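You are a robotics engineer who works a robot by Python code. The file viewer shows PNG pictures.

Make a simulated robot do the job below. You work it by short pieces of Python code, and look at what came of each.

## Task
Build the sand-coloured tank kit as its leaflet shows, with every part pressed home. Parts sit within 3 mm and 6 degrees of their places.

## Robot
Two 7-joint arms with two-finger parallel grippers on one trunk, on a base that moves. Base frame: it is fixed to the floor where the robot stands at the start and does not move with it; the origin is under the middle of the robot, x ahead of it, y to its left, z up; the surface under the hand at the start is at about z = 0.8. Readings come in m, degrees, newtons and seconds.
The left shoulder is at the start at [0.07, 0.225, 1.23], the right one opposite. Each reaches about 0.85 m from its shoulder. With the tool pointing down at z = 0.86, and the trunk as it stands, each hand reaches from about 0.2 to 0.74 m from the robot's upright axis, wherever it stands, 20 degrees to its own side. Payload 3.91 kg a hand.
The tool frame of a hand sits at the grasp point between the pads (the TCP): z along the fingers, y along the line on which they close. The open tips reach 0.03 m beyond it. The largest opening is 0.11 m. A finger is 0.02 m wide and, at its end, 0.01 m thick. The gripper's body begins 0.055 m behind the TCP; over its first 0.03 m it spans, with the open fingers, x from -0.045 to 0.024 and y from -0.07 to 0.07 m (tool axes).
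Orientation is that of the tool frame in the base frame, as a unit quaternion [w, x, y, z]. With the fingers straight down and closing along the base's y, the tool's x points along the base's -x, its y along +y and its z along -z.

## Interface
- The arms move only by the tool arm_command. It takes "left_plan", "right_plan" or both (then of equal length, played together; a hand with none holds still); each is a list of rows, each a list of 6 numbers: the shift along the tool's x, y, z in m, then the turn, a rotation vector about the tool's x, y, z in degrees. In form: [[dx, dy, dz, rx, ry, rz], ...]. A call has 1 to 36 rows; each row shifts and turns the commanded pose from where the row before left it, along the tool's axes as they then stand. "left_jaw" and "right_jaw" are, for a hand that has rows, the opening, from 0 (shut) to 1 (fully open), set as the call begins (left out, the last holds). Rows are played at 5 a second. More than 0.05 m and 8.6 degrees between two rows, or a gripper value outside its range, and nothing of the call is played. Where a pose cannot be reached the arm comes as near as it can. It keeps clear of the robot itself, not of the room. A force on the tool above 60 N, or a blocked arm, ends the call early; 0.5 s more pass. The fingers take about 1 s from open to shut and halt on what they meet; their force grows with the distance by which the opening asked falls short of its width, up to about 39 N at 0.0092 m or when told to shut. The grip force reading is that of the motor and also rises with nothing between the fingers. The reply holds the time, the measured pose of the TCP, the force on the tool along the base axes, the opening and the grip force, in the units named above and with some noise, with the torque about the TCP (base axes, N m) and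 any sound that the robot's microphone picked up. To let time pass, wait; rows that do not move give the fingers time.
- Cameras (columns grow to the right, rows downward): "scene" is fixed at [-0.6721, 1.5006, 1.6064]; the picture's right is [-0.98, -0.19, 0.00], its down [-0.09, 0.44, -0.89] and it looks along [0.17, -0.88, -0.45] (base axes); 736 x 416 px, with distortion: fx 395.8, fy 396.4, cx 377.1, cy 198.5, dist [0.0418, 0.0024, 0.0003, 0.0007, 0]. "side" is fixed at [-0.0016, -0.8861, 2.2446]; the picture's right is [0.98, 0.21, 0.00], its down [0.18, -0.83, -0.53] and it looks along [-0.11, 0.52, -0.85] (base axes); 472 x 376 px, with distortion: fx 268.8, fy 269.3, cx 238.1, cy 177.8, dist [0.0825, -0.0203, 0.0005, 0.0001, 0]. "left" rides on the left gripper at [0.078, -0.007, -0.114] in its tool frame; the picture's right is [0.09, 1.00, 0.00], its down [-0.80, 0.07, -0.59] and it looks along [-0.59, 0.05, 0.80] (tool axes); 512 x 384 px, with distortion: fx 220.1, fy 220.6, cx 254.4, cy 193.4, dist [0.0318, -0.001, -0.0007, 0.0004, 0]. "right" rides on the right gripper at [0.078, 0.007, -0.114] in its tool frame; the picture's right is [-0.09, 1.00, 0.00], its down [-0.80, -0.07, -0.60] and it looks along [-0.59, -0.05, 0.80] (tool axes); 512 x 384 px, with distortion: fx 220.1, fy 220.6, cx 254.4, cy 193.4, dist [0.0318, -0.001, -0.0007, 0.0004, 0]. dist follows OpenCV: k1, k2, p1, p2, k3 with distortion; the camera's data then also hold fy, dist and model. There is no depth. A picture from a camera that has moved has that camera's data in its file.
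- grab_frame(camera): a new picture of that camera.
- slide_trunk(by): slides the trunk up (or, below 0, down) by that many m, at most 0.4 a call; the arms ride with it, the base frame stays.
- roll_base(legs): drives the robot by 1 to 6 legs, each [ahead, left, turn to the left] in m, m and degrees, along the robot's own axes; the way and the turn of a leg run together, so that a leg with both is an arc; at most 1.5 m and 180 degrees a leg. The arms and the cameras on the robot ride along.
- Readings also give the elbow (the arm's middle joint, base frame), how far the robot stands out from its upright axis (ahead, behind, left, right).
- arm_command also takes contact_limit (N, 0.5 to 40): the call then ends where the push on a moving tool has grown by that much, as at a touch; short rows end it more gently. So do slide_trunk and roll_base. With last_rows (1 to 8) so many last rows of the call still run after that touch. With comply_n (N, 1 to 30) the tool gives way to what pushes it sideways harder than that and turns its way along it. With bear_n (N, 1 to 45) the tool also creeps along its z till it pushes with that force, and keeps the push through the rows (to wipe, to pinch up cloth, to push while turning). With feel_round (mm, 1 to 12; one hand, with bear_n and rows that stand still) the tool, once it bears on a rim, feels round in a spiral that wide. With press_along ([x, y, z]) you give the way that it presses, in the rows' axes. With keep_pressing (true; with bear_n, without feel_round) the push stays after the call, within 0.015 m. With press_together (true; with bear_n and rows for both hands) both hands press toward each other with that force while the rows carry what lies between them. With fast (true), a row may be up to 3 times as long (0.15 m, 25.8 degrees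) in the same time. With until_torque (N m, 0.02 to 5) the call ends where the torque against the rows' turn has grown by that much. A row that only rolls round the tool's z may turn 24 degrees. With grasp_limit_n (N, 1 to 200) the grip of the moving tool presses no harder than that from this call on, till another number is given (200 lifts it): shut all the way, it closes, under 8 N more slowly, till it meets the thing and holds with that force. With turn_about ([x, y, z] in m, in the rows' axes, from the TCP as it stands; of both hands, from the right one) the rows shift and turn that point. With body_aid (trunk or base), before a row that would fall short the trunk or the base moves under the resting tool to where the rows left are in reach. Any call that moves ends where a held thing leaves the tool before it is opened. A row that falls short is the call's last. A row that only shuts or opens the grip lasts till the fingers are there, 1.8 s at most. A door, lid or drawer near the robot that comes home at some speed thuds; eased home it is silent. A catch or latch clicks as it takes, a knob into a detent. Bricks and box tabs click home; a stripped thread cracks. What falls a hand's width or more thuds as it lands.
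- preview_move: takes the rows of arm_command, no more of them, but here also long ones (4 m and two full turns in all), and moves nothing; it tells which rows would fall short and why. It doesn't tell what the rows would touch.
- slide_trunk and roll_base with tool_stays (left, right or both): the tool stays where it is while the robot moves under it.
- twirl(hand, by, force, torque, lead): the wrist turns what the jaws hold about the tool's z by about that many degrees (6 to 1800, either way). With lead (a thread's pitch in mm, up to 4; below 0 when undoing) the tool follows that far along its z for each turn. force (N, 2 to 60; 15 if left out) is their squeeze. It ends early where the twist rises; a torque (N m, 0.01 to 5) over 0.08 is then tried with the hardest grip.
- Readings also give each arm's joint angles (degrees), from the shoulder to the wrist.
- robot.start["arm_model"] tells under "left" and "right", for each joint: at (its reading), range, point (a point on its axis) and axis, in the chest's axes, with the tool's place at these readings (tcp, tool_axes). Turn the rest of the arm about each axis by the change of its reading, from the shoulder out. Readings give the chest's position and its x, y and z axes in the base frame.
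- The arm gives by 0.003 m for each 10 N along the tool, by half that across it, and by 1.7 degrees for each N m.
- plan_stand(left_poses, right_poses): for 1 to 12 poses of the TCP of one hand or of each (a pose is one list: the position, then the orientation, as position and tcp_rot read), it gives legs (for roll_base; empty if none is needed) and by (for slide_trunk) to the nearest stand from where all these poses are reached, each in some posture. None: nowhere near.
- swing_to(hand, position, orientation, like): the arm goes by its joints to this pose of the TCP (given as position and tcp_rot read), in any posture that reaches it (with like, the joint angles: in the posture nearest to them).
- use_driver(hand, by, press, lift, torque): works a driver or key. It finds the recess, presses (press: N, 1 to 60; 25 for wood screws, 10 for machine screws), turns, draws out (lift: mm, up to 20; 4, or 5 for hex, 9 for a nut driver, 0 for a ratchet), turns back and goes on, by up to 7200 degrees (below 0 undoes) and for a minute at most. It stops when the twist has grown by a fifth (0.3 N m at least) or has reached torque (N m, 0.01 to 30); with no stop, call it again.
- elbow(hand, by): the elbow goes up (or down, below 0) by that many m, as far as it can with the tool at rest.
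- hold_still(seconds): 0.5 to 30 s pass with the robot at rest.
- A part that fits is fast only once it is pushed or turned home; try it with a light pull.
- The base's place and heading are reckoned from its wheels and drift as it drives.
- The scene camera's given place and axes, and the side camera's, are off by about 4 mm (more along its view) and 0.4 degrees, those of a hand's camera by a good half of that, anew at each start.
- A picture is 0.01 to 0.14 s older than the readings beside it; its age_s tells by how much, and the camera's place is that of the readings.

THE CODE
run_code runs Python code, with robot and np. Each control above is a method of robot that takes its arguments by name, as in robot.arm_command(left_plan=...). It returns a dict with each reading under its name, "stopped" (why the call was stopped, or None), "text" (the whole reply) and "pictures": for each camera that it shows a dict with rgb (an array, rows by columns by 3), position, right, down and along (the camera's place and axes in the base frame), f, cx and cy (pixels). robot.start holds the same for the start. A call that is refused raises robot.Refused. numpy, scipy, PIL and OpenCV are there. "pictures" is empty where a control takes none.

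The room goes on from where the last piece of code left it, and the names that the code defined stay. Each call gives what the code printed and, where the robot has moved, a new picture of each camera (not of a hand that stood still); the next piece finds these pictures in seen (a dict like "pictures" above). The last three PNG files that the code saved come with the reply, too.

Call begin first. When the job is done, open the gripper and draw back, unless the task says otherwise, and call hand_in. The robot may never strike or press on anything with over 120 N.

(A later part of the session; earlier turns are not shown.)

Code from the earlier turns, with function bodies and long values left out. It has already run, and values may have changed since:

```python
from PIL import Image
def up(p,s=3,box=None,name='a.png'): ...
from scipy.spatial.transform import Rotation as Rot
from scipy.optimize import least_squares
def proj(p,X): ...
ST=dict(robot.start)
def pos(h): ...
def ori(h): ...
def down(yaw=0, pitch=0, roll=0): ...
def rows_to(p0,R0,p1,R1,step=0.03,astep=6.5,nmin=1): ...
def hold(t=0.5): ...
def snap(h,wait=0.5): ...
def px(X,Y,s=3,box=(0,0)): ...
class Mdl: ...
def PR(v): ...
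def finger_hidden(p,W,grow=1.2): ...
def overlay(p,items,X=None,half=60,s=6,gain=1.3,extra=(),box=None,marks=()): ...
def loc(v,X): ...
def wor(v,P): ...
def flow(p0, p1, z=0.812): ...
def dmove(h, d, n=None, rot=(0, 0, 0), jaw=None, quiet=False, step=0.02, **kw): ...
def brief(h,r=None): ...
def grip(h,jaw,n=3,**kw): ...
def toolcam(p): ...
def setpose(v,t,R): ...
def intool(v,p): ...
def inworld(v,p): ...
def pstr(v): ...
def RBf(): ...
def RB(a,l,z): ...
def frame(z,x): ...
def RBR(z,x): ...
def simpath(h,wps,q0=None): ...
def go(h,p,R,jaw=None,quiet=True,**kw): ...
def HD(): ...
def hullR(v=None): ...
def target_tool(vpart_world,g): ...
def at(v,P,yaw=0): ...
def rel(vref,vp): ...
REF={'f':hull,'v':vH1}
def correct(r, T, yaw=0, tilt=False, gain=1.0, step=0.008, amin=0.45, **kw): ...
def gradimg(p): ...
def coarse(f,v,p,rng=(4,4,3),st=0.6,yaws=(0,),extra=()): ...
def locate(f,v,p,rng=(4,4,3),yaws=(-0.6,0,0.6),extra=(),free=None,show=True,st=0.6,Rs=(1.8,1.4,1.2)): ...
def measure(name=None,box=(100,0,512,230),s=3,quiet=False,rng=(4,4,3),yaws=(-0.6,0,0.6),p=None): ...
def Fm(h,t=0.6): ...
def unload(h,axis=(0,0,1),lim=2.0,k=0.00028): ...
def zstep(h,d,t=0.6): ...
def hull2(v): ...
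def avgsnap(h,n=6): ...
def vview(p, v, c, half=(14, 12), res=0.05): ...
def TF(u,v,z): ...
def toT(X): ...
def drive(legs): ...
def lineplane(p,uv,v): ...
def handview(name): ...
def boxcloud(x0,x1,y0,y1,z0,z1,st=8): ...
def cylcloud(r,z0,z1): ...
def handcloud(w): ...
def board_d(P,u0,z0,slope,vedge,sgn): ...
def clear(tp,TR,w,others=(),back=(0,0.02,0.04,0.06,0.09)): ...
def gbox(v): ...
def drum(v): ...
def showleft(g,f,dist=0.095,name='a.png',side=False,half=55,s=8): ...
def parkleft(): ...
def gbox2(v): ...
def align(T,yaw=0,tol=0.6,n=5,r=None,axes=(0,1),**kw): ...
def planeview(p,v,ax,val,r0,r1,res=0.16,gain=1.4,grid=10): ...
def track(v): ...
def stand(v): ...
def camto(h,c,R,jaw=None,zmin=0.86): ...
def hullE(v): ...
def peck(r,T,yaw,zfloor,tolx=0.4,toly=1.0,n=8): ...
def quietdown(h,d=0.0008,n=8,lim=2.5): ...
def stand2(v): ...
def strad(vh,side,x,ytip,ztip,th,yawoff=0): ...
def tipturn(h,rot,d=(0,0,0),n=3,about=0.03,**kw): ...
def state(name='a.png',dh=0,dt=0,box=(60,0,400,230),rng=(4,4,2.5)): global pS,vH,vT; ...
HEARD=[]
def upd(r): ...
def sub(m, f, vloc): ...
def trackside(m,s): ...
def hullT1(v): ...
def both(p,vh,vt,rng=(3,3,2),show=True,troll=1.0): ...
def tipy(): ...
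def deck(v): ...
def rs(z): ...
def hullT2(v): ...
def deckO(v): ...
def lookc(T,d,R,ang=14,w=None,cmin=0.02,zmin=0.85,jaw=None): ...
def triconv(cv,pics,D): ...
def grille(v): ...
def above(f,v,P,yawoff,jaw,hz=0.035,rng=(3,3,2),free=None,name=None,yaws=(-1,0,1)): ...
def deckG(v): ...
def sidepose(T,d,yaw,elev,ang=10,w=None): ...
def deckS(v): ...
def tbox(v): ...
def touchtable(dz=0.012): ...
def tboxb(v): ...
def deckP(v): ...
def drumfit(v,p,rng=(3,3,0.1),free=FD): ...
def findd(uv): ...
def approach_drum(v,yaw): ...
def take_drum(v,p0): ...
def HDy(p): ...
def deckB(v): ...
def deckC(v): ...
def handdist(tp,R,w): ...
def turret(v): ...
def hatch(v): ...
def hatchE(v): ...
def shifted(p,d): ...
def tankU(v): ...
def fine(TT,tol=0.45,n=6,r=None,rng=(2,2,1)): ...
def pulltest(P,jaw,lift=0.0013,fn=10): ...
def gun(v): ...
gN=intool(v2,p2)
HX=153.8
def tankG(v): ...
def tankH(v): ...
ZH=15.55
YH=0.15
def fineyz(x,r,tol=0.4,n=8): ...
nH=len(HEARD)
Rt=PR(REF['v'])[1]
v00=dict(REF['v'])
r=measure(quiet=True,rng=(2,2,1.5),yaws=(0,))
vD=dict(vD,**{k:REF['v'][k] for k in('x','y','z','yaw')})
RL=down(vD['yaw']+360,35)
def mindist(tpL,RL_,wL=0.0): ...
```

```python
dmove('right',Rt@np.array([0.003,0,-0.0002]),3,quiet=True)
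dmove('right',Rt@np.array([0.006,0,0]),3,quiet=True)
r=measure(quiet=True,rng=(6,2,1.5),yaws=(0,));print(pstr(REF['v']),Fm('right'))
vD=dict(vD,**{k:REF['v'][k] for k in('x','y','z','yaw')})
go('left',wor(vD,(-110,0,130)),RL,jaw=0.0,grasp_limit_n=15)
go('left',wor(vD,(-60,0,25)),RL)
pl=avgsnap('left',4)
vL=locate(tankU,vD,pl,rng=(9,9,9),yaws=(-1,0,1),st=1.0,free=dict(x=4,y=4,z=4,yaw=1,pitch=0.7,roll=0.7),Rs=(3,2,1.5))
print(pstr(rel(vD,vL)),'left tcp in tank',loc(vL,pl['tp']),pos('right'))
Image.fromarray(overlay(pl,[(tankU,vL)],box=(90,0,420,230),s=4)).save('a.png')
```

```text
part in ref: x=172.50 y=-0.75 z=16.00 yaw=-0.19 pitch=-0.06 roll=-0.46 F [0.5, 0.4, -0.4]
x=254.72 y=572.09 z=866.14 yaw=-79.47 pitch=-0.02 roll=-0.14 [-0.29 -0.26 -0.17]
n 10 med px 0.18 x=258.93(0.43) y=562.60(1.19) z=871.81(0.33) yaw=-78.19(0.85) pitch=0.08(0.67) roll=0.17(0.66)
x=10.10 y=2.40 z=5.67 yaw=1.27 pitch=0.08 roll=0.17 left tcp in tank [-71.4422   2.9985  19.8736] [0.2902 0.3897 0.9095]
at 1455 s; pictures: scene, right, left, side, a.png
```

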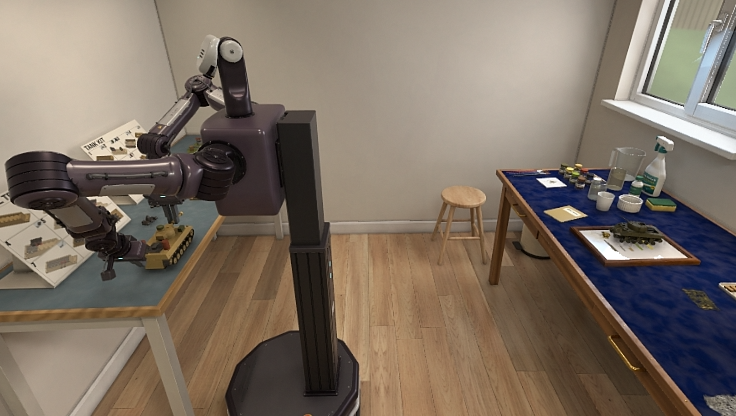

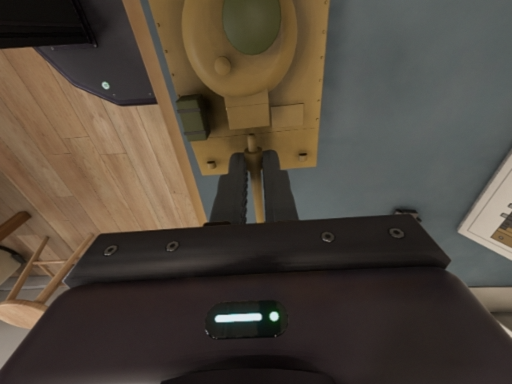

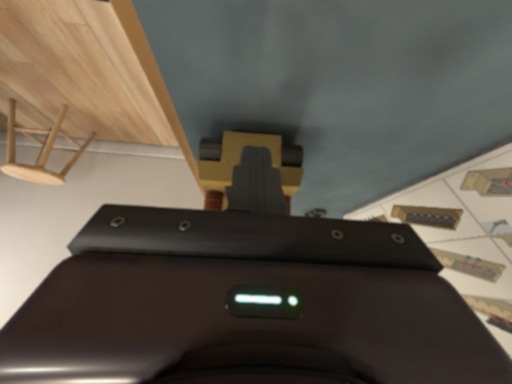

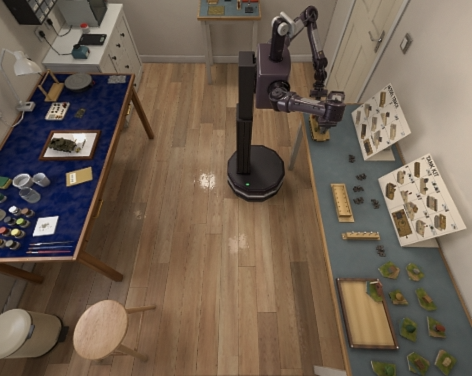

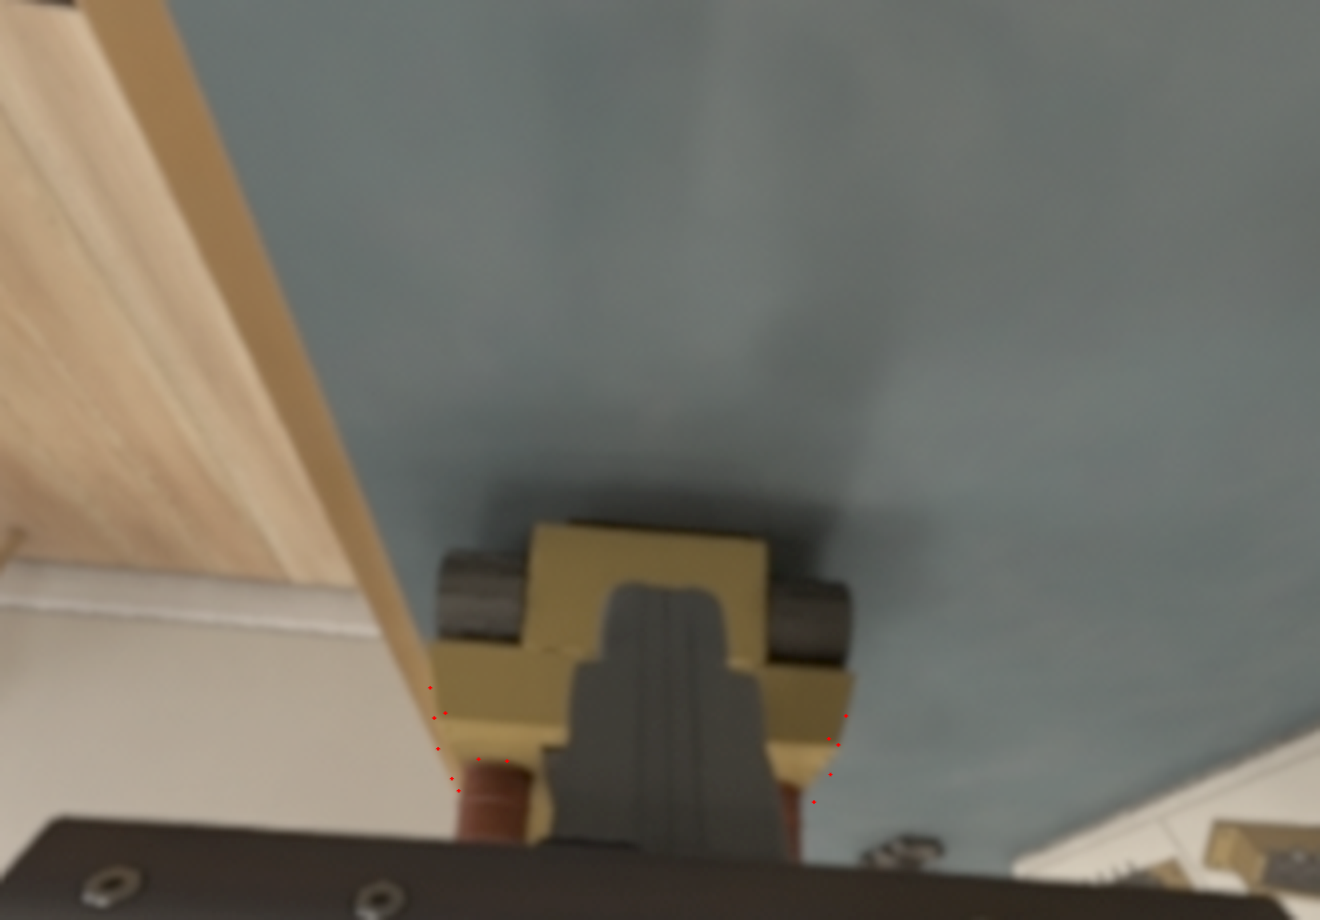

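```python
obs=[((0,-29,-53.6),(535,524)),((0,29,-53.6),(768,542)),((0,-52,-19.6),(432,642)),((0,52,-19.6),(854,673)),((0,-47,0),(441,719)),((0,47,0),(839,745))]
def rs(z):
    v=dict(vD,x=vD['x']+z[0],y=vD['y']+z[1],z=vD['z']+z[2])
    return v,np.concatenate([proj(pl,wor(v,P))-px(*uv,4,(90,0)) for P,uv in obs])
s=least_squares(lambda z:rs(z)[1],np.zeros(3));vL,e=rs(s.x);print(s.x,np.round(e,1),'left tcp in tank',loc(vL,pl['tp']),loc(vD,pl['tp']))
```

```text
[ 3.7004 -2.137  -1.2046] [ 1.   0.5 -0.5  0.7 -0.6 -0.6  0.8 -0.2 -0.3 -0.5 -0.3  0.2] left tcp in tank [-64.1365   0.5053  26.8625] [-61.3592   3.7528  25.658 ]
at 1455 s; pictures: none, as the robot has not moved
```

```python
Rt=PR(vD)[1]
d=Rt@(np.array([-30,0,9])-loc(vL,pl['tp']))*1e-3
dmove('left',d,8,quiet=True,contact_limit=3)
pl=snap('left');print(loc(vL,pl['tp']),Fm('left'))
r=measure(quiet=True,rng=(3,3,1.5));print(pstr(REF['v']))
ZH=15.7
correct(r,(HX+13,YH,ZH),0.4);r=measure(quiet=True,rng=(3,3,1.5))
r=fineyz(HX+12.5,r,tol=0.45)
print(pstr(REF['v']))
up(pl,3,(90,0,420,230),'a.png')
```

```text
[-38.9841  -1.5259  11.9625] [-0.25 -0.27 -0.17]
  part in ref: x=173.23 y=-0.29 z=15.53 yaw=-0.18 pitch=-0.02 roll=-0.50 F [-1.2, 0.1, 0.1]
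x=255.61 y=572.13 z=866.58 yaw=-79.44 pitch=0.00 roll=-0.17
  part in ref: x=167.46 y=-0.14 z=16.26 yaw=0.29 pitch=0.05 roll=-0.47 F [-0.2, -0.2, 0.6]
  part in ref: x=166.26 y=-1.04 z=15.76 yaw=0.30 pitch=0.12 roll=-0.44 F [-0.5, 0.1, -0.6]
  part in ref: x=166.24 y=0.04 z=16.04 yaw=0.30 pitch=0.06 roll=-0.50 F [0.1, 0.0, 0.0]
x=255.82 y=572.47 z=867.01 yaw=-79.53 pitch=0.01 roll=-0.16
at 1462 s; pictures: scene, right, left, side, a.png
```

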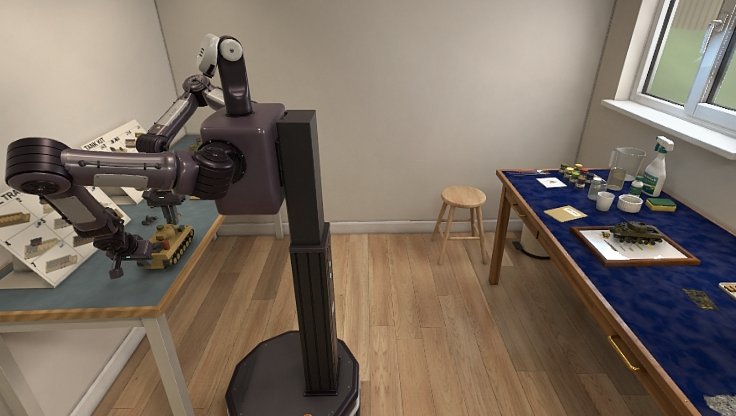

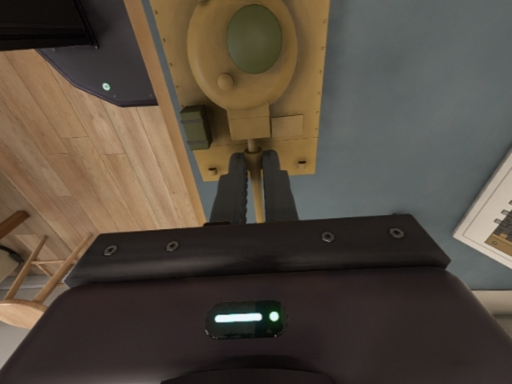

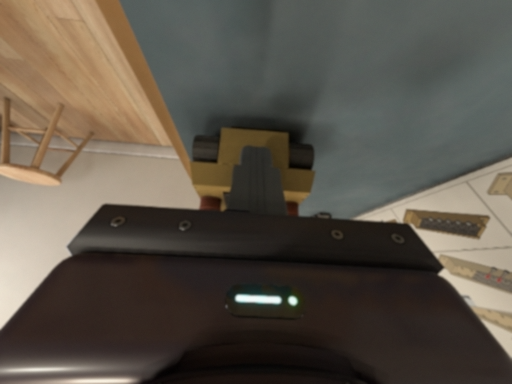

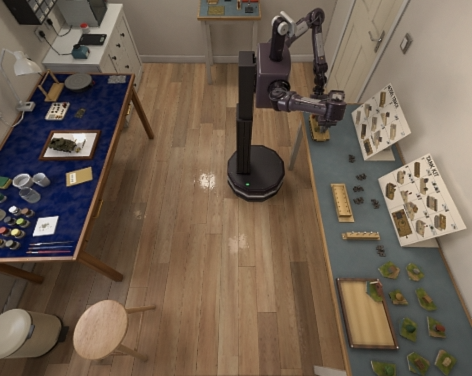

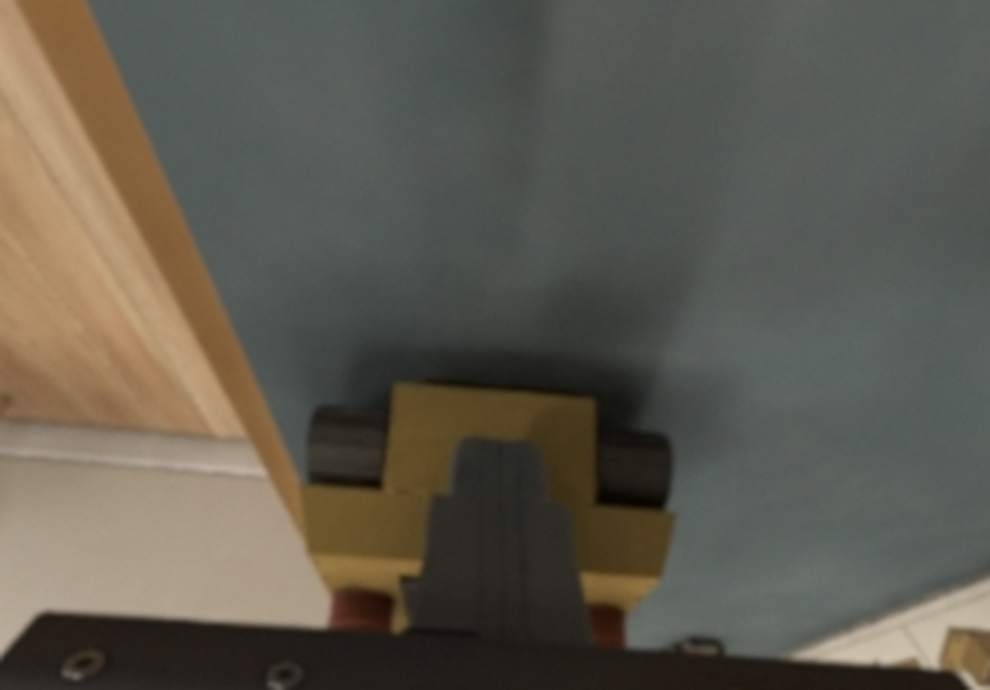

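```python
print(ST['left_joint angles'],ST['left_elbow'],pos('left'),Rot.from_matrix(ori('left')@RL.T).as_rotvec()*57.3)
for dx in(0.005,0.015,0.035):
    print(dx,robot.preview_move(left_plan=rows_to(pos('left'),ori('left'),pos('left')+Rt@np.array([dx,0,0]),ori('left'),0.01,8))['text'])
```

```text
[-66.4, 146.3, 29.0, 117.3, -6.1, 8.2, 75.3] [0.1147, 0.907, 1.3161] [0.2498 0.608  0.8769] [ 0.1367 -0.0006  0.1047]
0.005 every row is in reach
0.015 left hand would fall short: row 1, 2 (row 1: joint 1, 2 at its end (1 is at the shoulder); short by 0.006 m and 0.0 degrees; another posture of the arm reaches the last pose; with body_aid the robot looks for a place from which the rows are in reach)
0.035 left hand would fall short: row 1, 2, 3, 4 (row 1: joint 1, 2 at its end (1 is at the shoulder); short by 0.007 m and 0.0 degrees; another posture of the arm reaches the last pose; with body_aid the robot looks for a place from which the rows are in reach)
at 1462 s; pictures: scene, side
```

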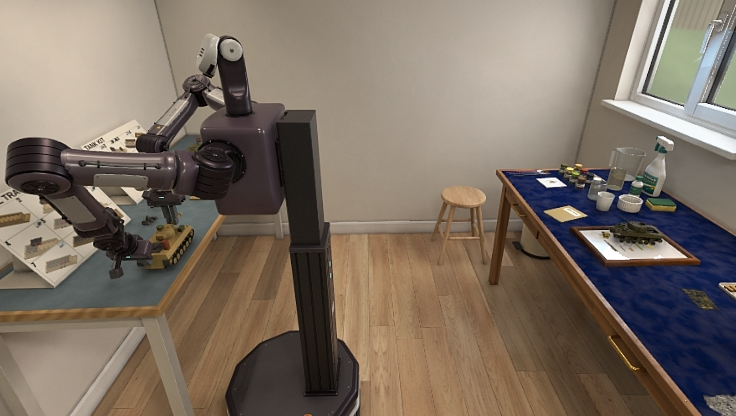

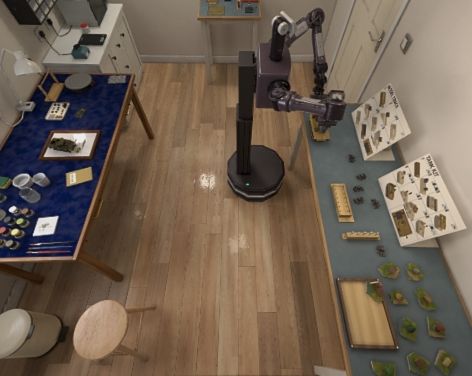

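```python
dmove('right',Rt@np.array([0.005,0,0]),3,quiet=True)
dmove('left',Rt@np.array([-0.05,0,0.03]),6,quiet=True);print(loc(vL,pos('left')),ST['left_joint angles'])
r_=upd(robot.elbow(hand='left',by=-0.15));print(r_['text'][:600])
print(loc(vL,pos('left')),ST['left_joint angles'],ST['left_elbow'])
rows=rows_to(pos('left'),ori('left'),wor(vL,(-30,0,9)),RL,0.02,8)+rows_to(wor(vL,(-30,0,9)),RL,wor(vL,(5,0,9)),RL,0.01,8)
print(robot.preview_move(left_plan=rows)['text'])
```

```text
[-86.9104  -2.1775  42.3625] [-57.8, 135.4, 25.4, 121.5, -12.1, 14.0, 69.4]
time_s: 1466.0
left_position: [0.2413, 0.6544, 0.9068]
left_tcp_rot: [0.23, 0.612, 0.732, -0.192]
left_force: [0.6, -0.6, -0.6]
left_moment: [0.04, -0.01, 0.01]
left_grip_width: 0.0002
left_grip_force: 0.0
left_joint angles: [-64.8, 127.8, 36.4, 121.1, -22.7, 13.0, 64.7]
left_elbow: [0.0439, 0.9648, 1.2968]
left hand out of reach, approached as far as the arm can: row 1
right_position: [0.2906, 0.3898, 0.9104]
right_tcp_rot: [-0.007, 0.64, 0.768, -0.006]
right_force: [0.3, -0.5, -0.2]
right_moment: [-0.02, 0.0, -0.01]
right_grip_width: 0.0109
right_grip_force: 26.1
right_joint angles: [110.9, 
[-86.156   -1.4023  41.8625] [-64.8, 127.8, 36.4, 121.1, -22.7, 13.0, 64.7] [0.0439, 0.9648, 1.2968]
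left hand would fall short: row 4, 5, 6, 7, 8 (row 4: joint 1, 2 at its end (1 is at the shoulder); short by 0.006 m and 0.0 degrees; another posture of the arm reaches the last pose; with body_aid the robot looks for a place from which the rows are in reach)
at 1466 s; pictures: scene, right, left, side
```

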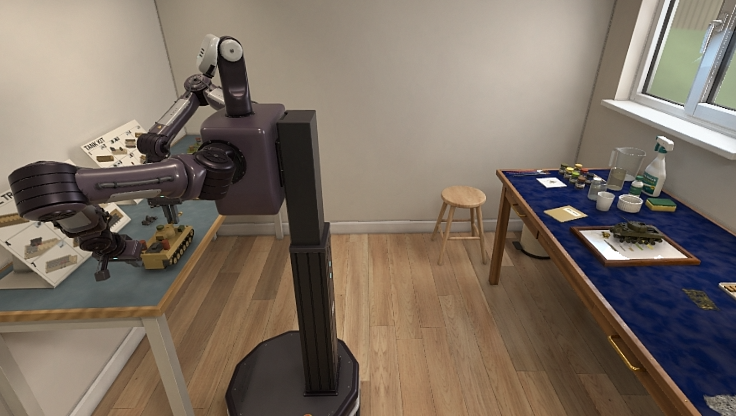

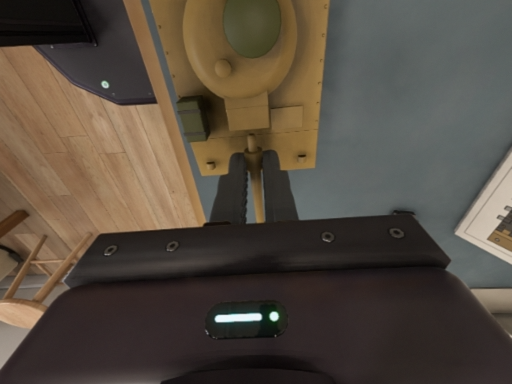

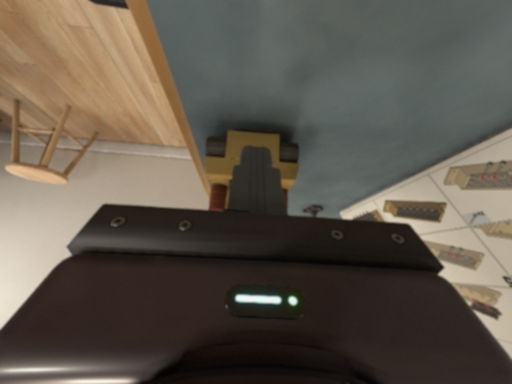

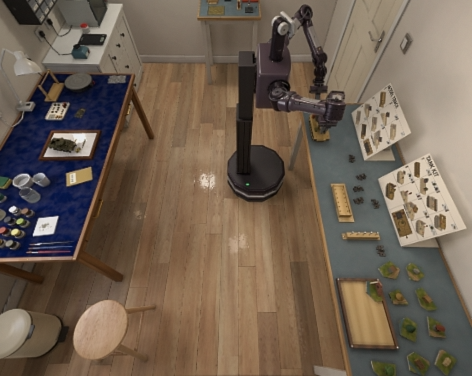

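```python
def fingerfront(pitch):
    a=np.radians(pitch);return 28*np.sin(a)+6*np.cos(a)+4, 28*np.cos(a)-6*np.sin(a)
for pitch in(20,45,55,62):
    for dy in(0,):
        R=down(vD['yaw']+360+dy,pitch);fw,dn=fingerfront(pitch)
        a=wor(vL,(-fw-45,0,-9+dn+10));b=wor(vL,(-fw-5,0,-9+dn));c=wor(vL,(-fw+30,0,-9+dn))
        rows=rows_to(pos('left'),ori('left'),a,R,0.02,8)+rows_to(a,R,b,R,0.02,8)+rows_to(b,R,c,R,0.007,8)
        print(pitch,dy,len(rows),mindist(c,R),robot.preview_move(left_plan=rows)['text'][:150])
```

```text
20 0 10 {'hands': 63, 'deck': np.float64(0.0), 'drums': 7, 'zmin': np.float64(0.849)} left hand would fall short: row 4, 5, 6, 7, 8, 9, 10 (row 4: joint 1, 2 at its end (1 is at the shoulder); short by 0.015 m and 0.0 degrees; another p
45 0 11 {'hands': 109, 'deck': np.float64(0.0), 'drums': 11, 'zmin': np.float64(0.843)} left hand would fall short: row 5, 7, 9, 10, 11 (row 5: joint 1, 2 at its end (1 is at the shoulder); short by 0.015 m and 0.0 degrees; another postur
55 0 11 {'hands': 125, 'deck': np.float64(0.0), 'drums': 13, 'zmin': np.float64(0.839)} left hand would fall short: row 3, 4, 5, 6, 8, 10 (row 3: joint 1, 2 at its end (1 is at the shoulder); short by 0.003 m and 2.0 degrees; another post
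62 0 13 {'hands': 136, 'deck': np.float64(0.0), 'drums': 13, 'zmin': np.float64(0.818)} left hand would fall short: row 4, 5, 6, 7, 9, 11, 13 (row 4: joint 1, 2 at its end (1 is at the shoulder); short by 0.009 m and 6.0 degrees; another
at 1466 s; pictures: scene, side
```

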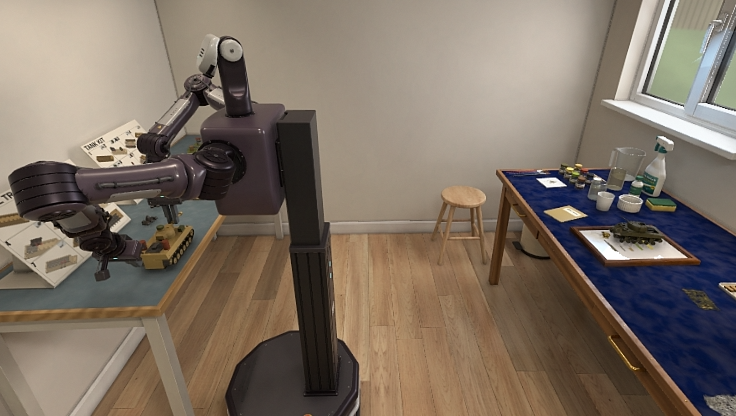

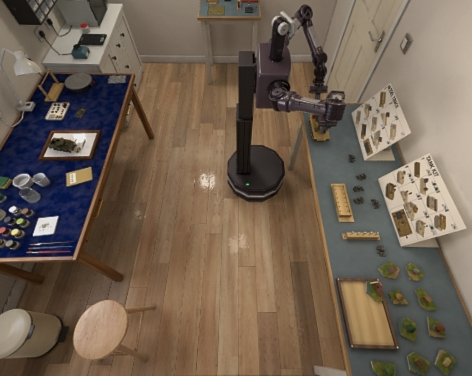

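```python
go('left',wor(vL,(-210,0,130)),RL)
dmove('right',Rt@np.array([0.012,0,0]),3,quiet=True)
dmove('right',[0,0,0.08],5,quiet=True)
drive([[0,-0.11,0]])
tp,TR=target_tool(at(vD,(HX+30,0,80),0.4),gN);go('right',tp,TR)
p=avgsnap('right',3);v1=locate(tankG,vD,p,rng=(8,8,2),yaws=(-1,-0.5,0,0.5,1),st=0.8,extra=[(gun,inworld(gN,p))],Rs=(2.5,1.8,1.2));print(pstr(v1))
vD=dict(v1,pitch=0,roll=0)
REF['v']=dict(REF['v'],**{k:vD[k] for k in('x','y','z','yaw')});REF['z']=vD['z'];Rt=PR(vD)[1]
RL=down(vD['yaw']+360,35)
a=wor(vD,(-110,0,80));b=wor(vD,(-60,0,20));c=wor(vD,(-30,0,9));e_=wor(vD,(10,0,9))
rows=rows_to(pos('left'),ori('left'),a,RL,0.03,8)+rows_to(a,RL,b,RL,0.02,8)+rows_to(b,RL,c,RL,0.01,8)+rows_to(c,RL,e_,RL,0.007,8)
print(len(rows),robot.preview_move(left_plan=rows)['text'])
```

```text
[-0.1133, 0.3628, 9.0] [-0.0321  0.3787  0.    ] None
n 116 med px 0.20 x=256.85(0.19) y=569.83(0.09) z=867.62(0.33) yaw=-79.42(0.08) pitch=-0.05(0.06) roll=-0.10(0.06)
x=256.85 y=569.83 z=867.62 yaw=-79.42 pitch=-0.05 roll=-0.10
16 every row is in reach
at 1474 s; pictures: scene, right, left, side
```

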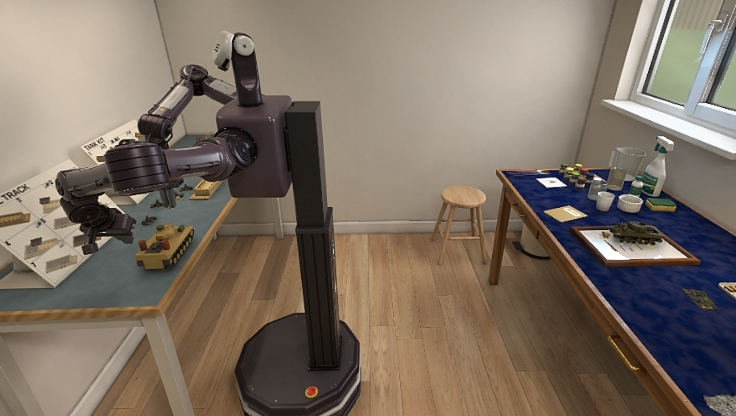

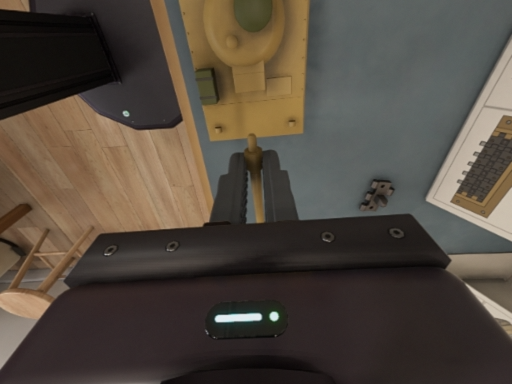

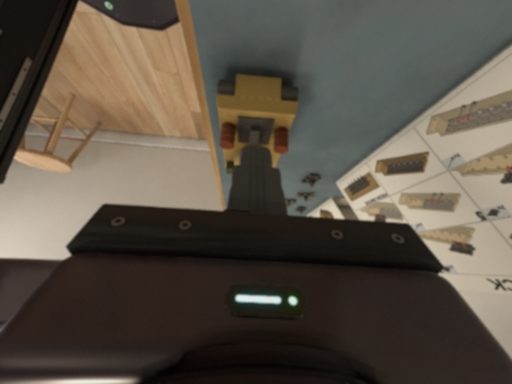

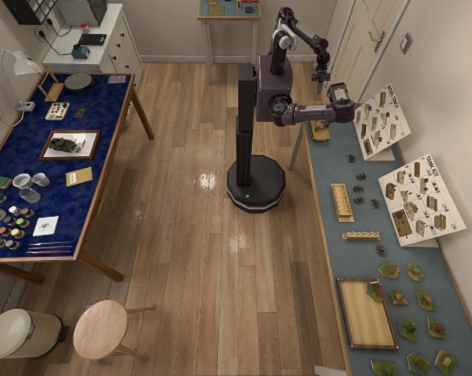

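```python
def rearface(v):
    m=Mdl();m.seg((0,-29,-53.6),(0,29,-53.6),12)
    for s in(-1,1):
        m.seg((0,s*29,-53.6),(0,s*29,-21),8);m.seg((0,s*30,-19.6),(0,s*52,-19.6),6);m.seg((0,s*52,-19.6),(0,s*47,0),6);m.seg((0,s*25,0),(0,s*47,0),6)
    return m
def leftfit(v,p):
    m=rearface(v);P,_=m.pts(np.array([-200.,0,50]));t,R=PR(v)
    global finger_hidden
    fh=finger_hidden
    finger_hidden=lambda p,W: np.abs(((W-p['tp'])@p['tR'])[:,1])<0.0
    try:
        def f2(v):
            m=Mdl()
            for s in(-1,1):
                m.seg((0,s*10,-53.6),(0,s*29,-53.6),6)
                m.seg((0,s*29,-53.6),(0,s*29,-21),8);m.seg((0,s*30,-19.6),(0,s*52,-19.6),6);m.seg((0,s*52,-19.6),(0,s*47,0),6);m.seg((0,s*30,0),(0,s*47,0),6)
            return m
        v1=locate(f2,v,p,rng=(5,5,5),yaws=(0,),st=1.0,free=dict(x=3,y=3,z=3),Rs=(2.5,2,1.5))
        im=overlay(p,[(f2,v1)],box=(150,60,360,230),s=5)
    finally: finger_hidden=fh
    return v1,im
vL=dict(vD,x=vD['x']+3.7,y=vD['y']-2.1,z=vD['z']-1.2)
go('left',wor(vL,(-110,0,80)),RL);go('left',wor(vL,(-48,0,12)),RL)
pl=avgsnap('left',4);vL,im=leftfit(vL,pl);print(loc(vL,pl['tp']),loc(vD,pl['tp']),ST['left_joint angles'])
Image.fromarray(im).save('a.png')
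```

```text
n 64 med px 0.18 x=256.86(0.10) y=572.07(0.26) z=865.87(0.15)
[-41.8043   1.8483  14.029 ] [-44.0027   2.2668  12.2784] [-59.6, 123.9, 22.2, 116.3, -17.3, 19.5, 55.6]
at 1477 s; pictures: scene, left, side, a.png
```

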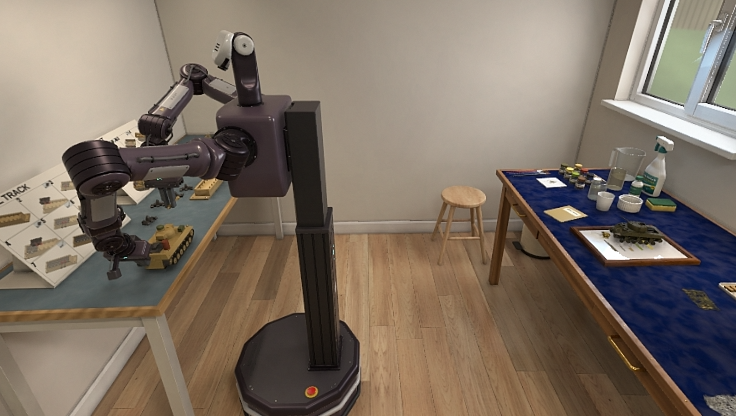

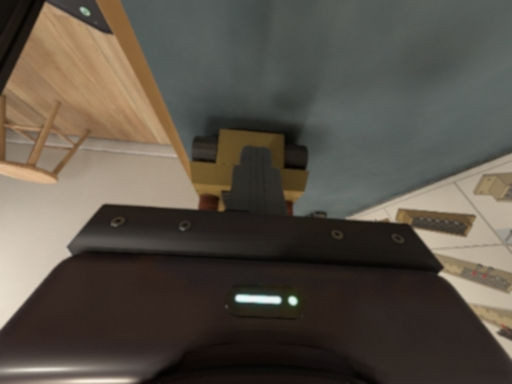

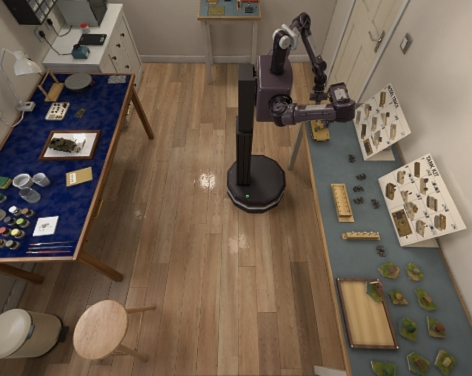

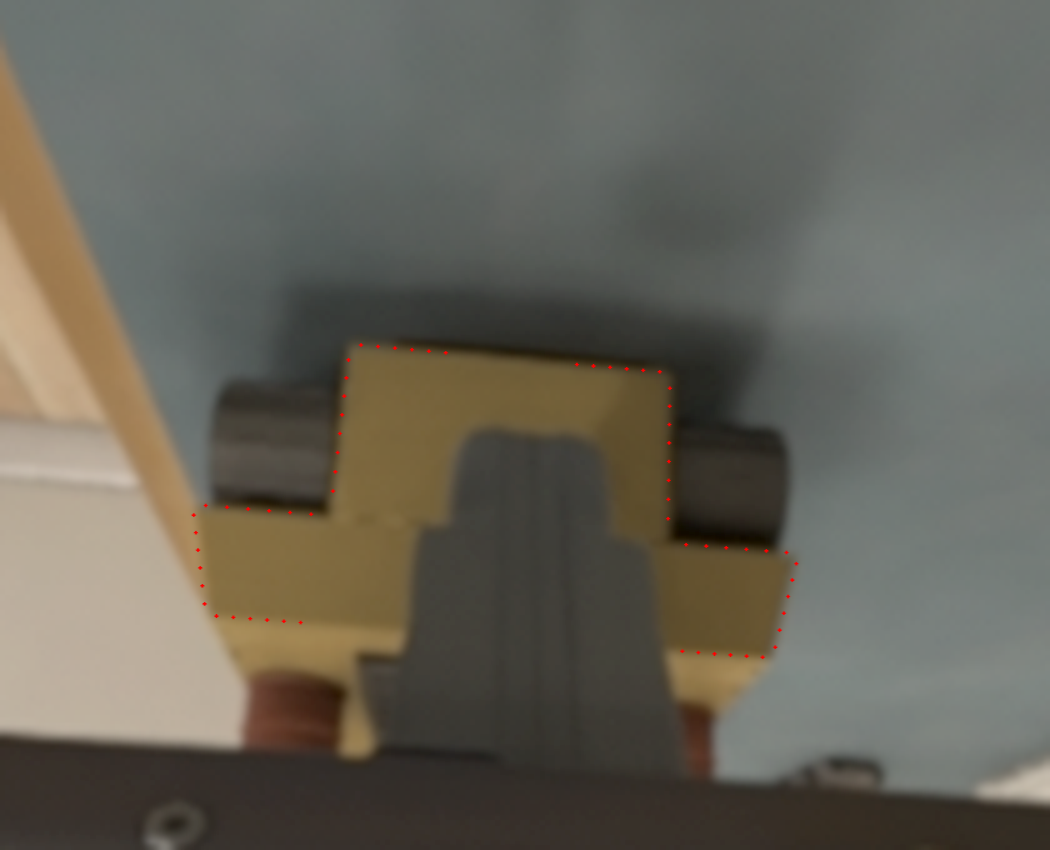

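```python
d=Rt@(np.array([-30,0,10])-loc(vL,pl['tp']))*1e-3
dmove('left',d,4,quiet=True,contact_limit=3)
pl=avgsnap('left',3);vL,im=leftfit(vL,pl);print(loc(vL,pl['tp']),ST['left_joint angles'])
tp,TR=target_tool(at(vD,(HX+20,YH,32),0.4),gN);go('right',tp,TR)
r=measure(rng=(3,3,2))
correct(r,(HX+16,YH,ZH+1),0.4,contact_limit=3);r=measure(rng=(2.5,2.5,2))
correct(r,(HX+13.3,YH,ZH),0.4);r=measure(quiet=True,rng=(2,2,1.5))
r=fineyz(HX+13,r,tol=0.45)
p=avgsnap('right',3);r=measure('a.png',box=(90,0,420,230),s=4,rng=(1.5,1.5,1.2),p=p)
```

```text
n 64 med px 0.15 x=258.02(0.09) y=572.06(0.24) z=866.01(0.13)
[-31.0249   0.7897   8.2947] [-60.1, 127.7, 20.5, 116.5, -13.1, 18.3, 58.3]
n 115 med px 0.11 x=256.20(0.12) y=569.41(0.06) z=867.29(0.20) yaw=-79.55(0.05) pitch=0.02(0.06) roll=-0.07(0.05)
  part in ref: x=176.06 y=-0.23 z=33.75 yaw=0.50 pitch=-0.08 roll=0.37 F [0.8, -0.7, -0.3]
n 119 med px 0.09 x=256.44(0.11) y=570.76(0.06) z=867.36(0.19) yaw=-79.64(0.05) pitch=-0.01(0.06) roll=-0.17(0.04)
  part in ref: x=168.46 y=0.47 z=17.79 yaw=0.46 pitch=-0.02 roll=0.45 F [0.2, 0.0, 0.0]
  part in ref: x=167.65 y=0.71 z=14.65 yaw=0.46 pitch=-0.06 roll=0.46 F [0.3, -0.2, 0.3]
  part in ref: x=166.67 y=-0.27 z=15.00 yaw=0.48 pitch=-0.05 roll=0.46 F [0.8, 1.5, 0.6]
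  part in ref: x=166.79 y=0.40 z=15.68 yaw=0.45 pitch=-0.02 roll=0.47 F [0.2, 0.0, 0.0]
n 124 med px 0.08 x=256.56(0.10) y=569.06(0.05) z=867.44(0.18) yaw=-79.67(0.04) pitch=-0.01(0.06) roll=-0.18(0.04)
  part in ref: x=166.79 y=0.37 z=15.64 yaw=0.45 pitch=-0.03 roll=0.47 F [0.5, -0.1, 0.4]
at 1487 s; pictures: scene, right, left, side, a.png
```

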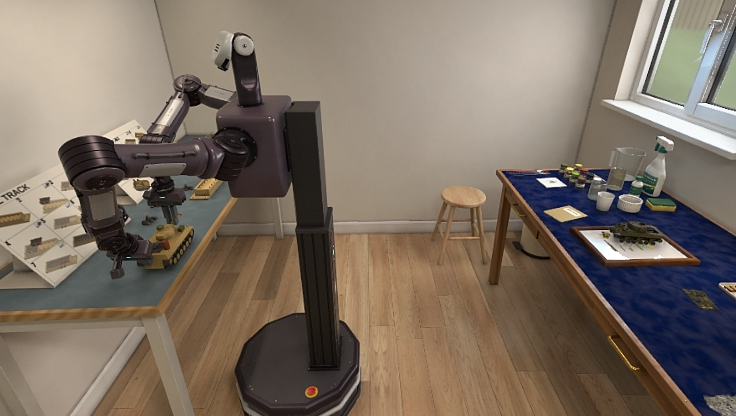

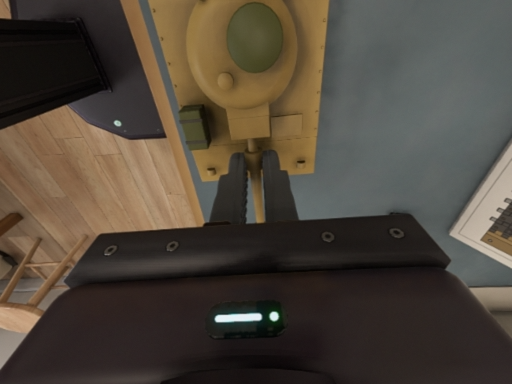

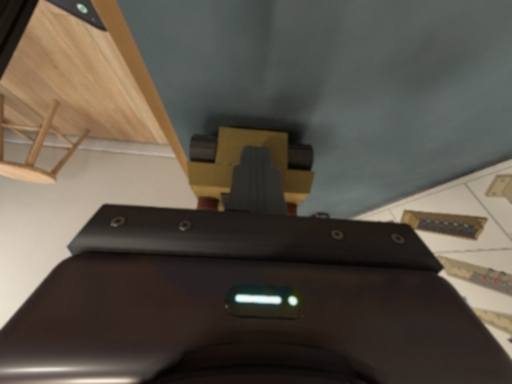

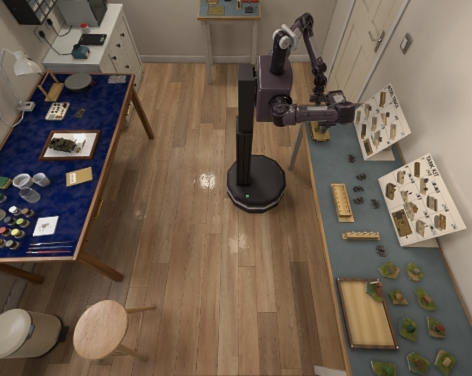

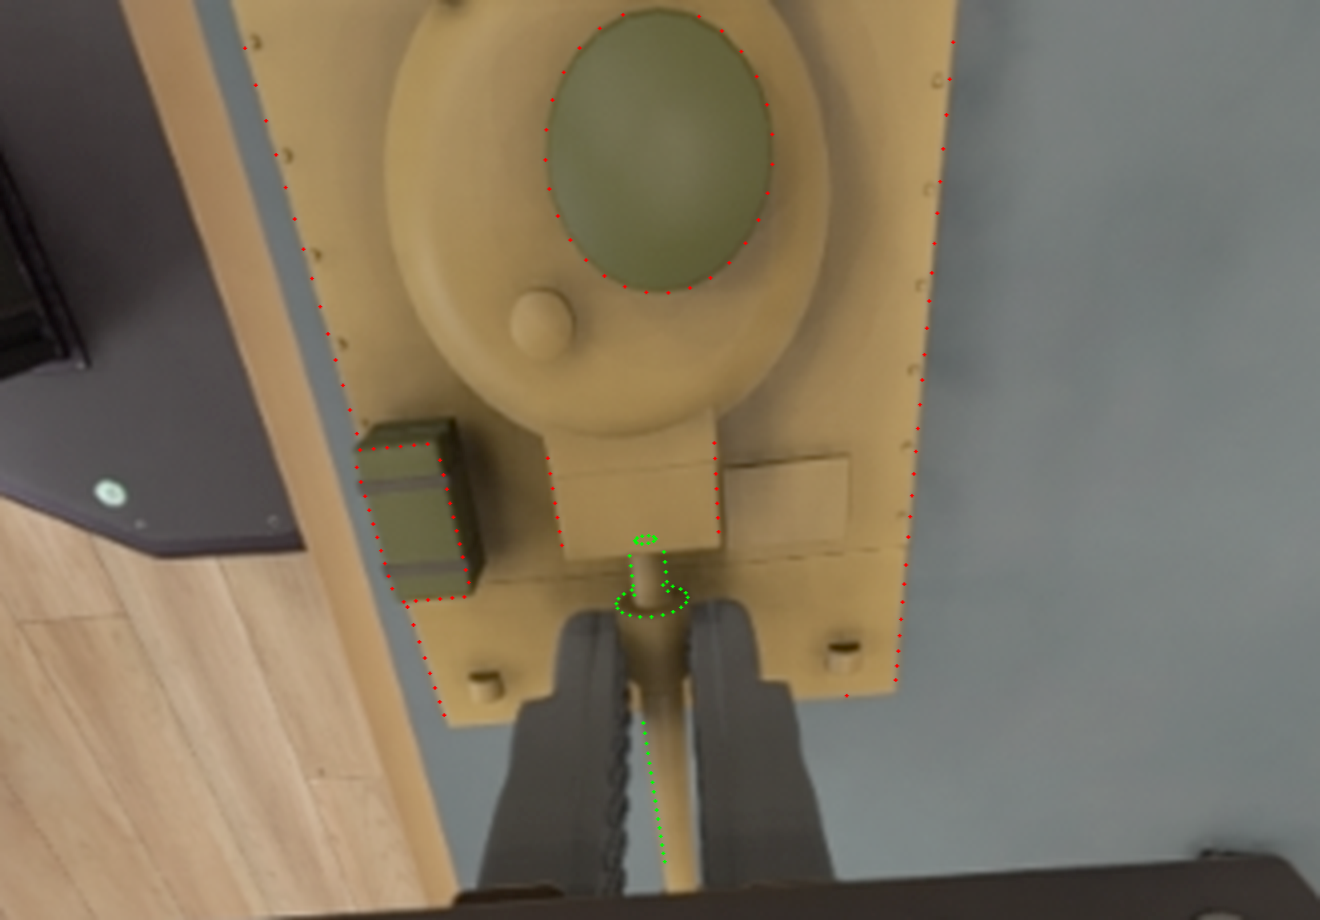

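```python
nH=len(HEARD)
def pushsteps(n,st=0.002,fmax=4.0):
    global r
    for i in range(n):
        dmove('left',Rt@np.array([st,0,0]),2,quiet=True,contact_limit=6)
        h_=hold(0.7);fr_=np.array(h_['right_mean force'])@Rt;fl_=np.array(h_['left_mean force'])@Rt
        r=measure(quiet=True,rng=(3,2,1.5),yaws=(0,));print('   right F',np.round(fr_,1),'left F',np.round(fl_,1),'tank',pstr(REF['v']))
        if len(HEARD)>nH or fr_[0]>fmax or np.abs(fr_[1:]).max()>3: break
pushsteps(8)
r=measure('a.png',box=(90,0,420,230),s=4,rng=(1.5,1.5,1.2),p=avgsnap('right',3))
```

```text
part in ref: x=166.78 y=0.34 z=15.63 yaw=0.45 pitch=-0.02 roll=0.46 F [-0.4, -0.5, -0.5]
   right F [-0.1  0.3 -0.3] left F [0.2 0.6 0.4] tank x=256.57 y=569.04 z=867.44 yaw=-79.67 pitch=-0.01 roll=-0.17
  part in ref: x=166.77 y=0.34 z=15.62 yaw=0.46 pitch=-0.03 roll=0.46 F [-0.2, -0.3, 0.0]
   right F [-0.   0.1 -0.1] left F [-0.2  0.   0. ] tank x=256.59 y=569.04 z=867.45 yaw=-79.67 pitch=-0.01 roll=-0.18
  part in ref: x=166.77 y=0.35 z=15.63 yaw=0.45 pitch=-0.02 roll=0.46 F [-1.8, -0.2, -0.2]
   right F [-0.5  0.2 -0.4] left F [-0.   0.3  0.2] tank x=256.57 y=569.03 z=867.42 yaw=-79.67 pitch=-0.02 roll=-0.17
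  part in ref: x=166.43 y=0.35 z=15.62 yaw=0.43 pitch=-0.02 roll=0.47 F [0.3, 0.4, -0.4]
   right F [ 0.2 -0.   0. ] left F [-0.3  0.2  0.5] tank x=256.58 y=568.69 z=867.43 yaw=-79.65 pitch=-0.02 roll=-0.19
  part in ref: x=165.09 y=0.14 z=15.86 yaw=0.41 pitch=-0.05 roll=0.46 F [-0.6, 0.4, 0.3]
   right F [ 0.3 -0.5  0.4] left F [-1.   0.2 -0.1] tank x=256.80 y=567.39 z=867.46 yaw=-79.61 pitch=0.01 roll=-0.18
  part in ref: x=163.88 y=0.11 z=15.87 yaw=0.35 pitch=-0.09 roll=0.46 F [0.1, -1.6, 0.2]
   right F [ 1.  -0.2  0.6] left F [-1.9 -0.1 -0.4] tank x=257.05 y=566.08 z=867.48 yaw=-79.57 pitch=0.02 roll=-0.17
  part in ref: x=161.51 y=0.10 z=15.89 yaw=0.38 pitch=-0.12 roll=0.45 F [0.4, -2.5, 1.0]
   right F [2.  0.2 0.8] left F [-2.9  0.1  0.1] tank x=257.56 y=563.54 z=867.43 yaw=-79.60 pitch=0.02 roll=-0.17
  part in ref: x=160.96 y=0.10 z=15.92 yaw=0.39 pitch=-0.20 roll=0.45 F [1.3, -3.1, 0.2]
   right F [ 3.  -0.1  0.5] left F [-3.9 -0.   0.1] tank x=256.38 y=564.60 z=868.60 yaw=-79.53 pitch=-0.01 roll=-0.15
n 131 med px 0.13 x=256.38(0.10) y=564.61(0.06) z=868.61(0.17) yaw=-79.53(0.04) pitch=-0.01(0.06) roll=-0.15(0.04)
  part in ref: x=160.97 y=0.10 z=15.91 yaw=0.39 pitch=-0.20 roll=0.45 F [1.1, -3.3, 1.9]
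at 1503 s; pictures: scene, left, side, a.png
```

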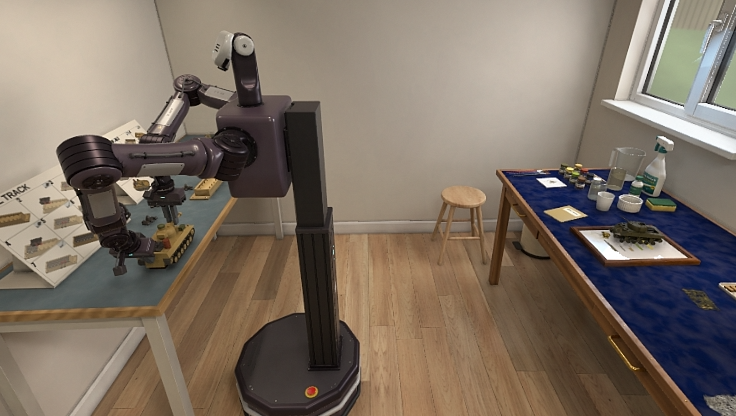

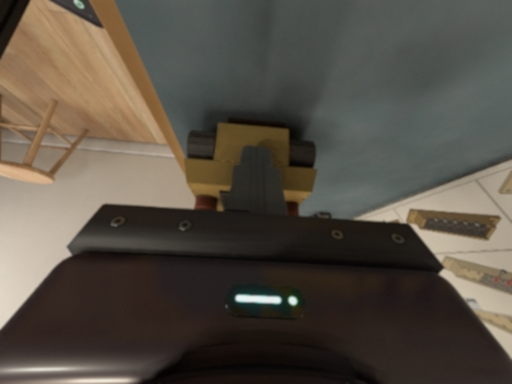

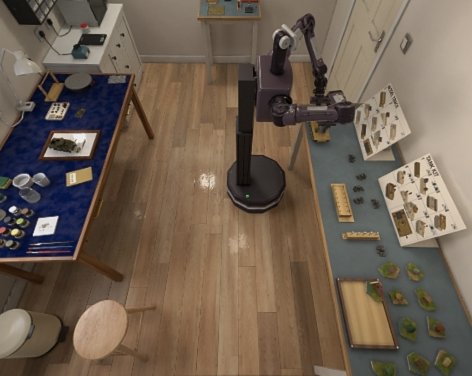

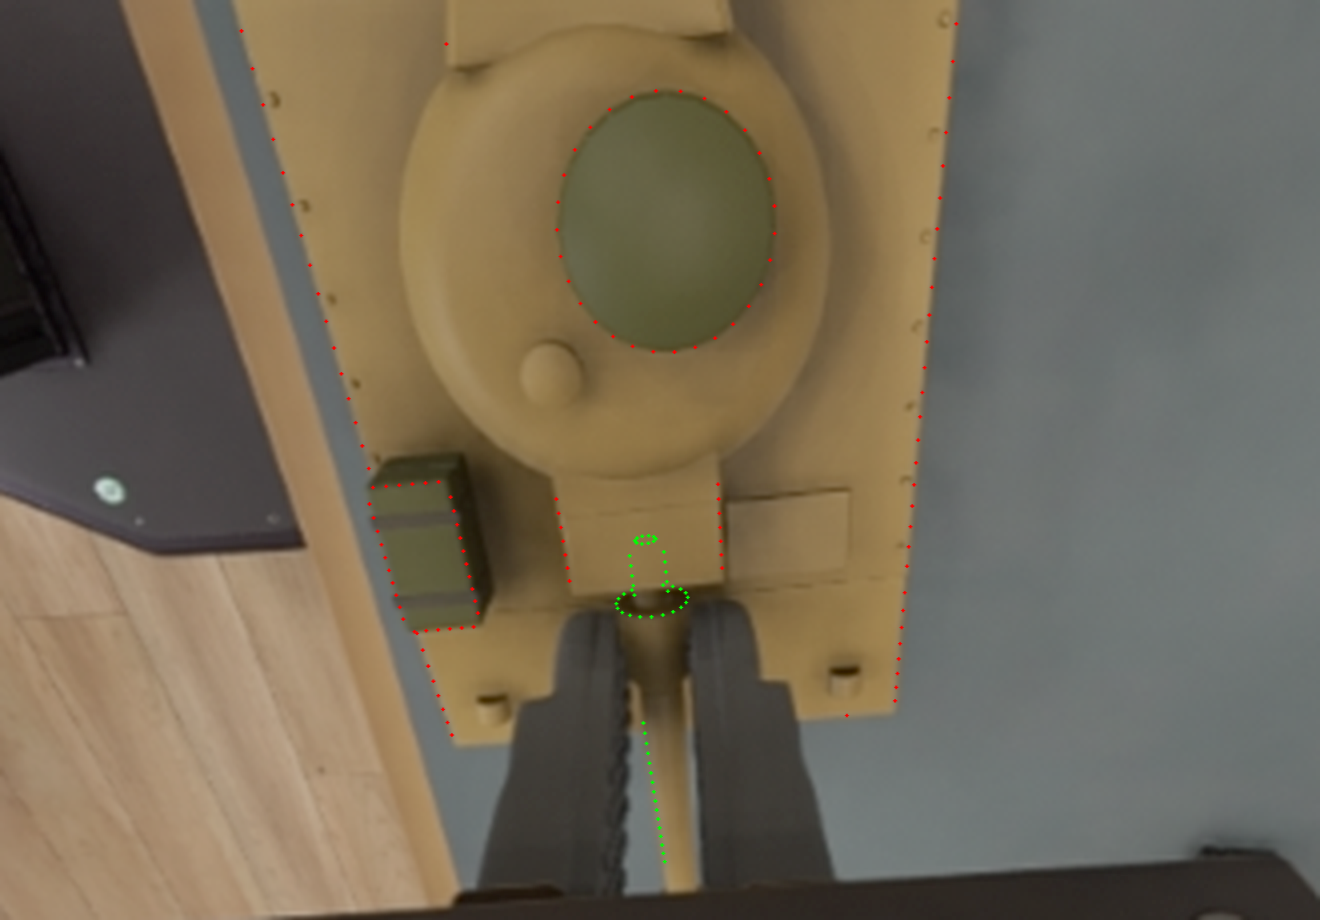

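```python
pushsteps(8,0.0018,fmax=12)
r=measure('a.png',box=(90,0,420,230),s=4,rng=(1.5,1.5,1.2),p=avgsnap('right',3))
```

```text
part in ref: x=160.22 y=0.06 z=15.89 yaw=0.29 pitch=-0.29 roll=0.45 F [0.6, -4.3, 2.1]
   right F [ 4.1 -0.1  1.2] left F [-5.2  0.1 -0.2] tank x=256.63 y=562.59 z=866.96 yaw=-79.45 pitch=-0.03 roll=-0.16
  part in ref: x=159.54 y=0.07 z=15.88 yaw=0.37 pitch=-0.36 roll=0.46 F [0.5, -5.2, 1.4]
   right F [ 5.1 -0.2  1.4] left F [-6.6  0.3 -0.3] tank x=257.41 y=561.48 z=866.93 yaw=-79.63 pitch=-0.04 roll=-0.14
  part in ref: x=159.21 y=0.08 z=15.88 yaw=0.42 pitch=-0.41 roll=0.47 F [0.9, -6.1, 2.2]
   right F [ 6.1 -0.2  1.7] left F [-7.6 -0.  -0. ] tank x=258.82 y=559.76 z=867.50 yaw=-79.69 pitch=-0.04 roll=-0.14
   >> heard: snap
  part in ref: x=156.22 y=0.09 z=15.81 yaw=0.53 pitch=-0.32 roll=0.48 F [1.2, -4.9, 1.2]
   right F [5.  0.  1.4] left F [-6.2  0.2 -0.4] tank x=259.62 y=557.40 z=867.46 yaw=-79.79 pitch=-0.05 roll=-0.13
n 136 med px 0.12 x=259.63(0.09) y=557.37(0.06) z=867.46(0.17) yaw=-79.79(0.04) pitch=-0.06(0.06) roll=-0.13(0.04)
  part in ref: x=156.20 y=0.09 z=15.81 yaw=0.53 pitch=-0.32 roll=0.47 F [2.0, -5.2, 1.9]
at 1511 s; pictures: scene, left, side, a.png
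```

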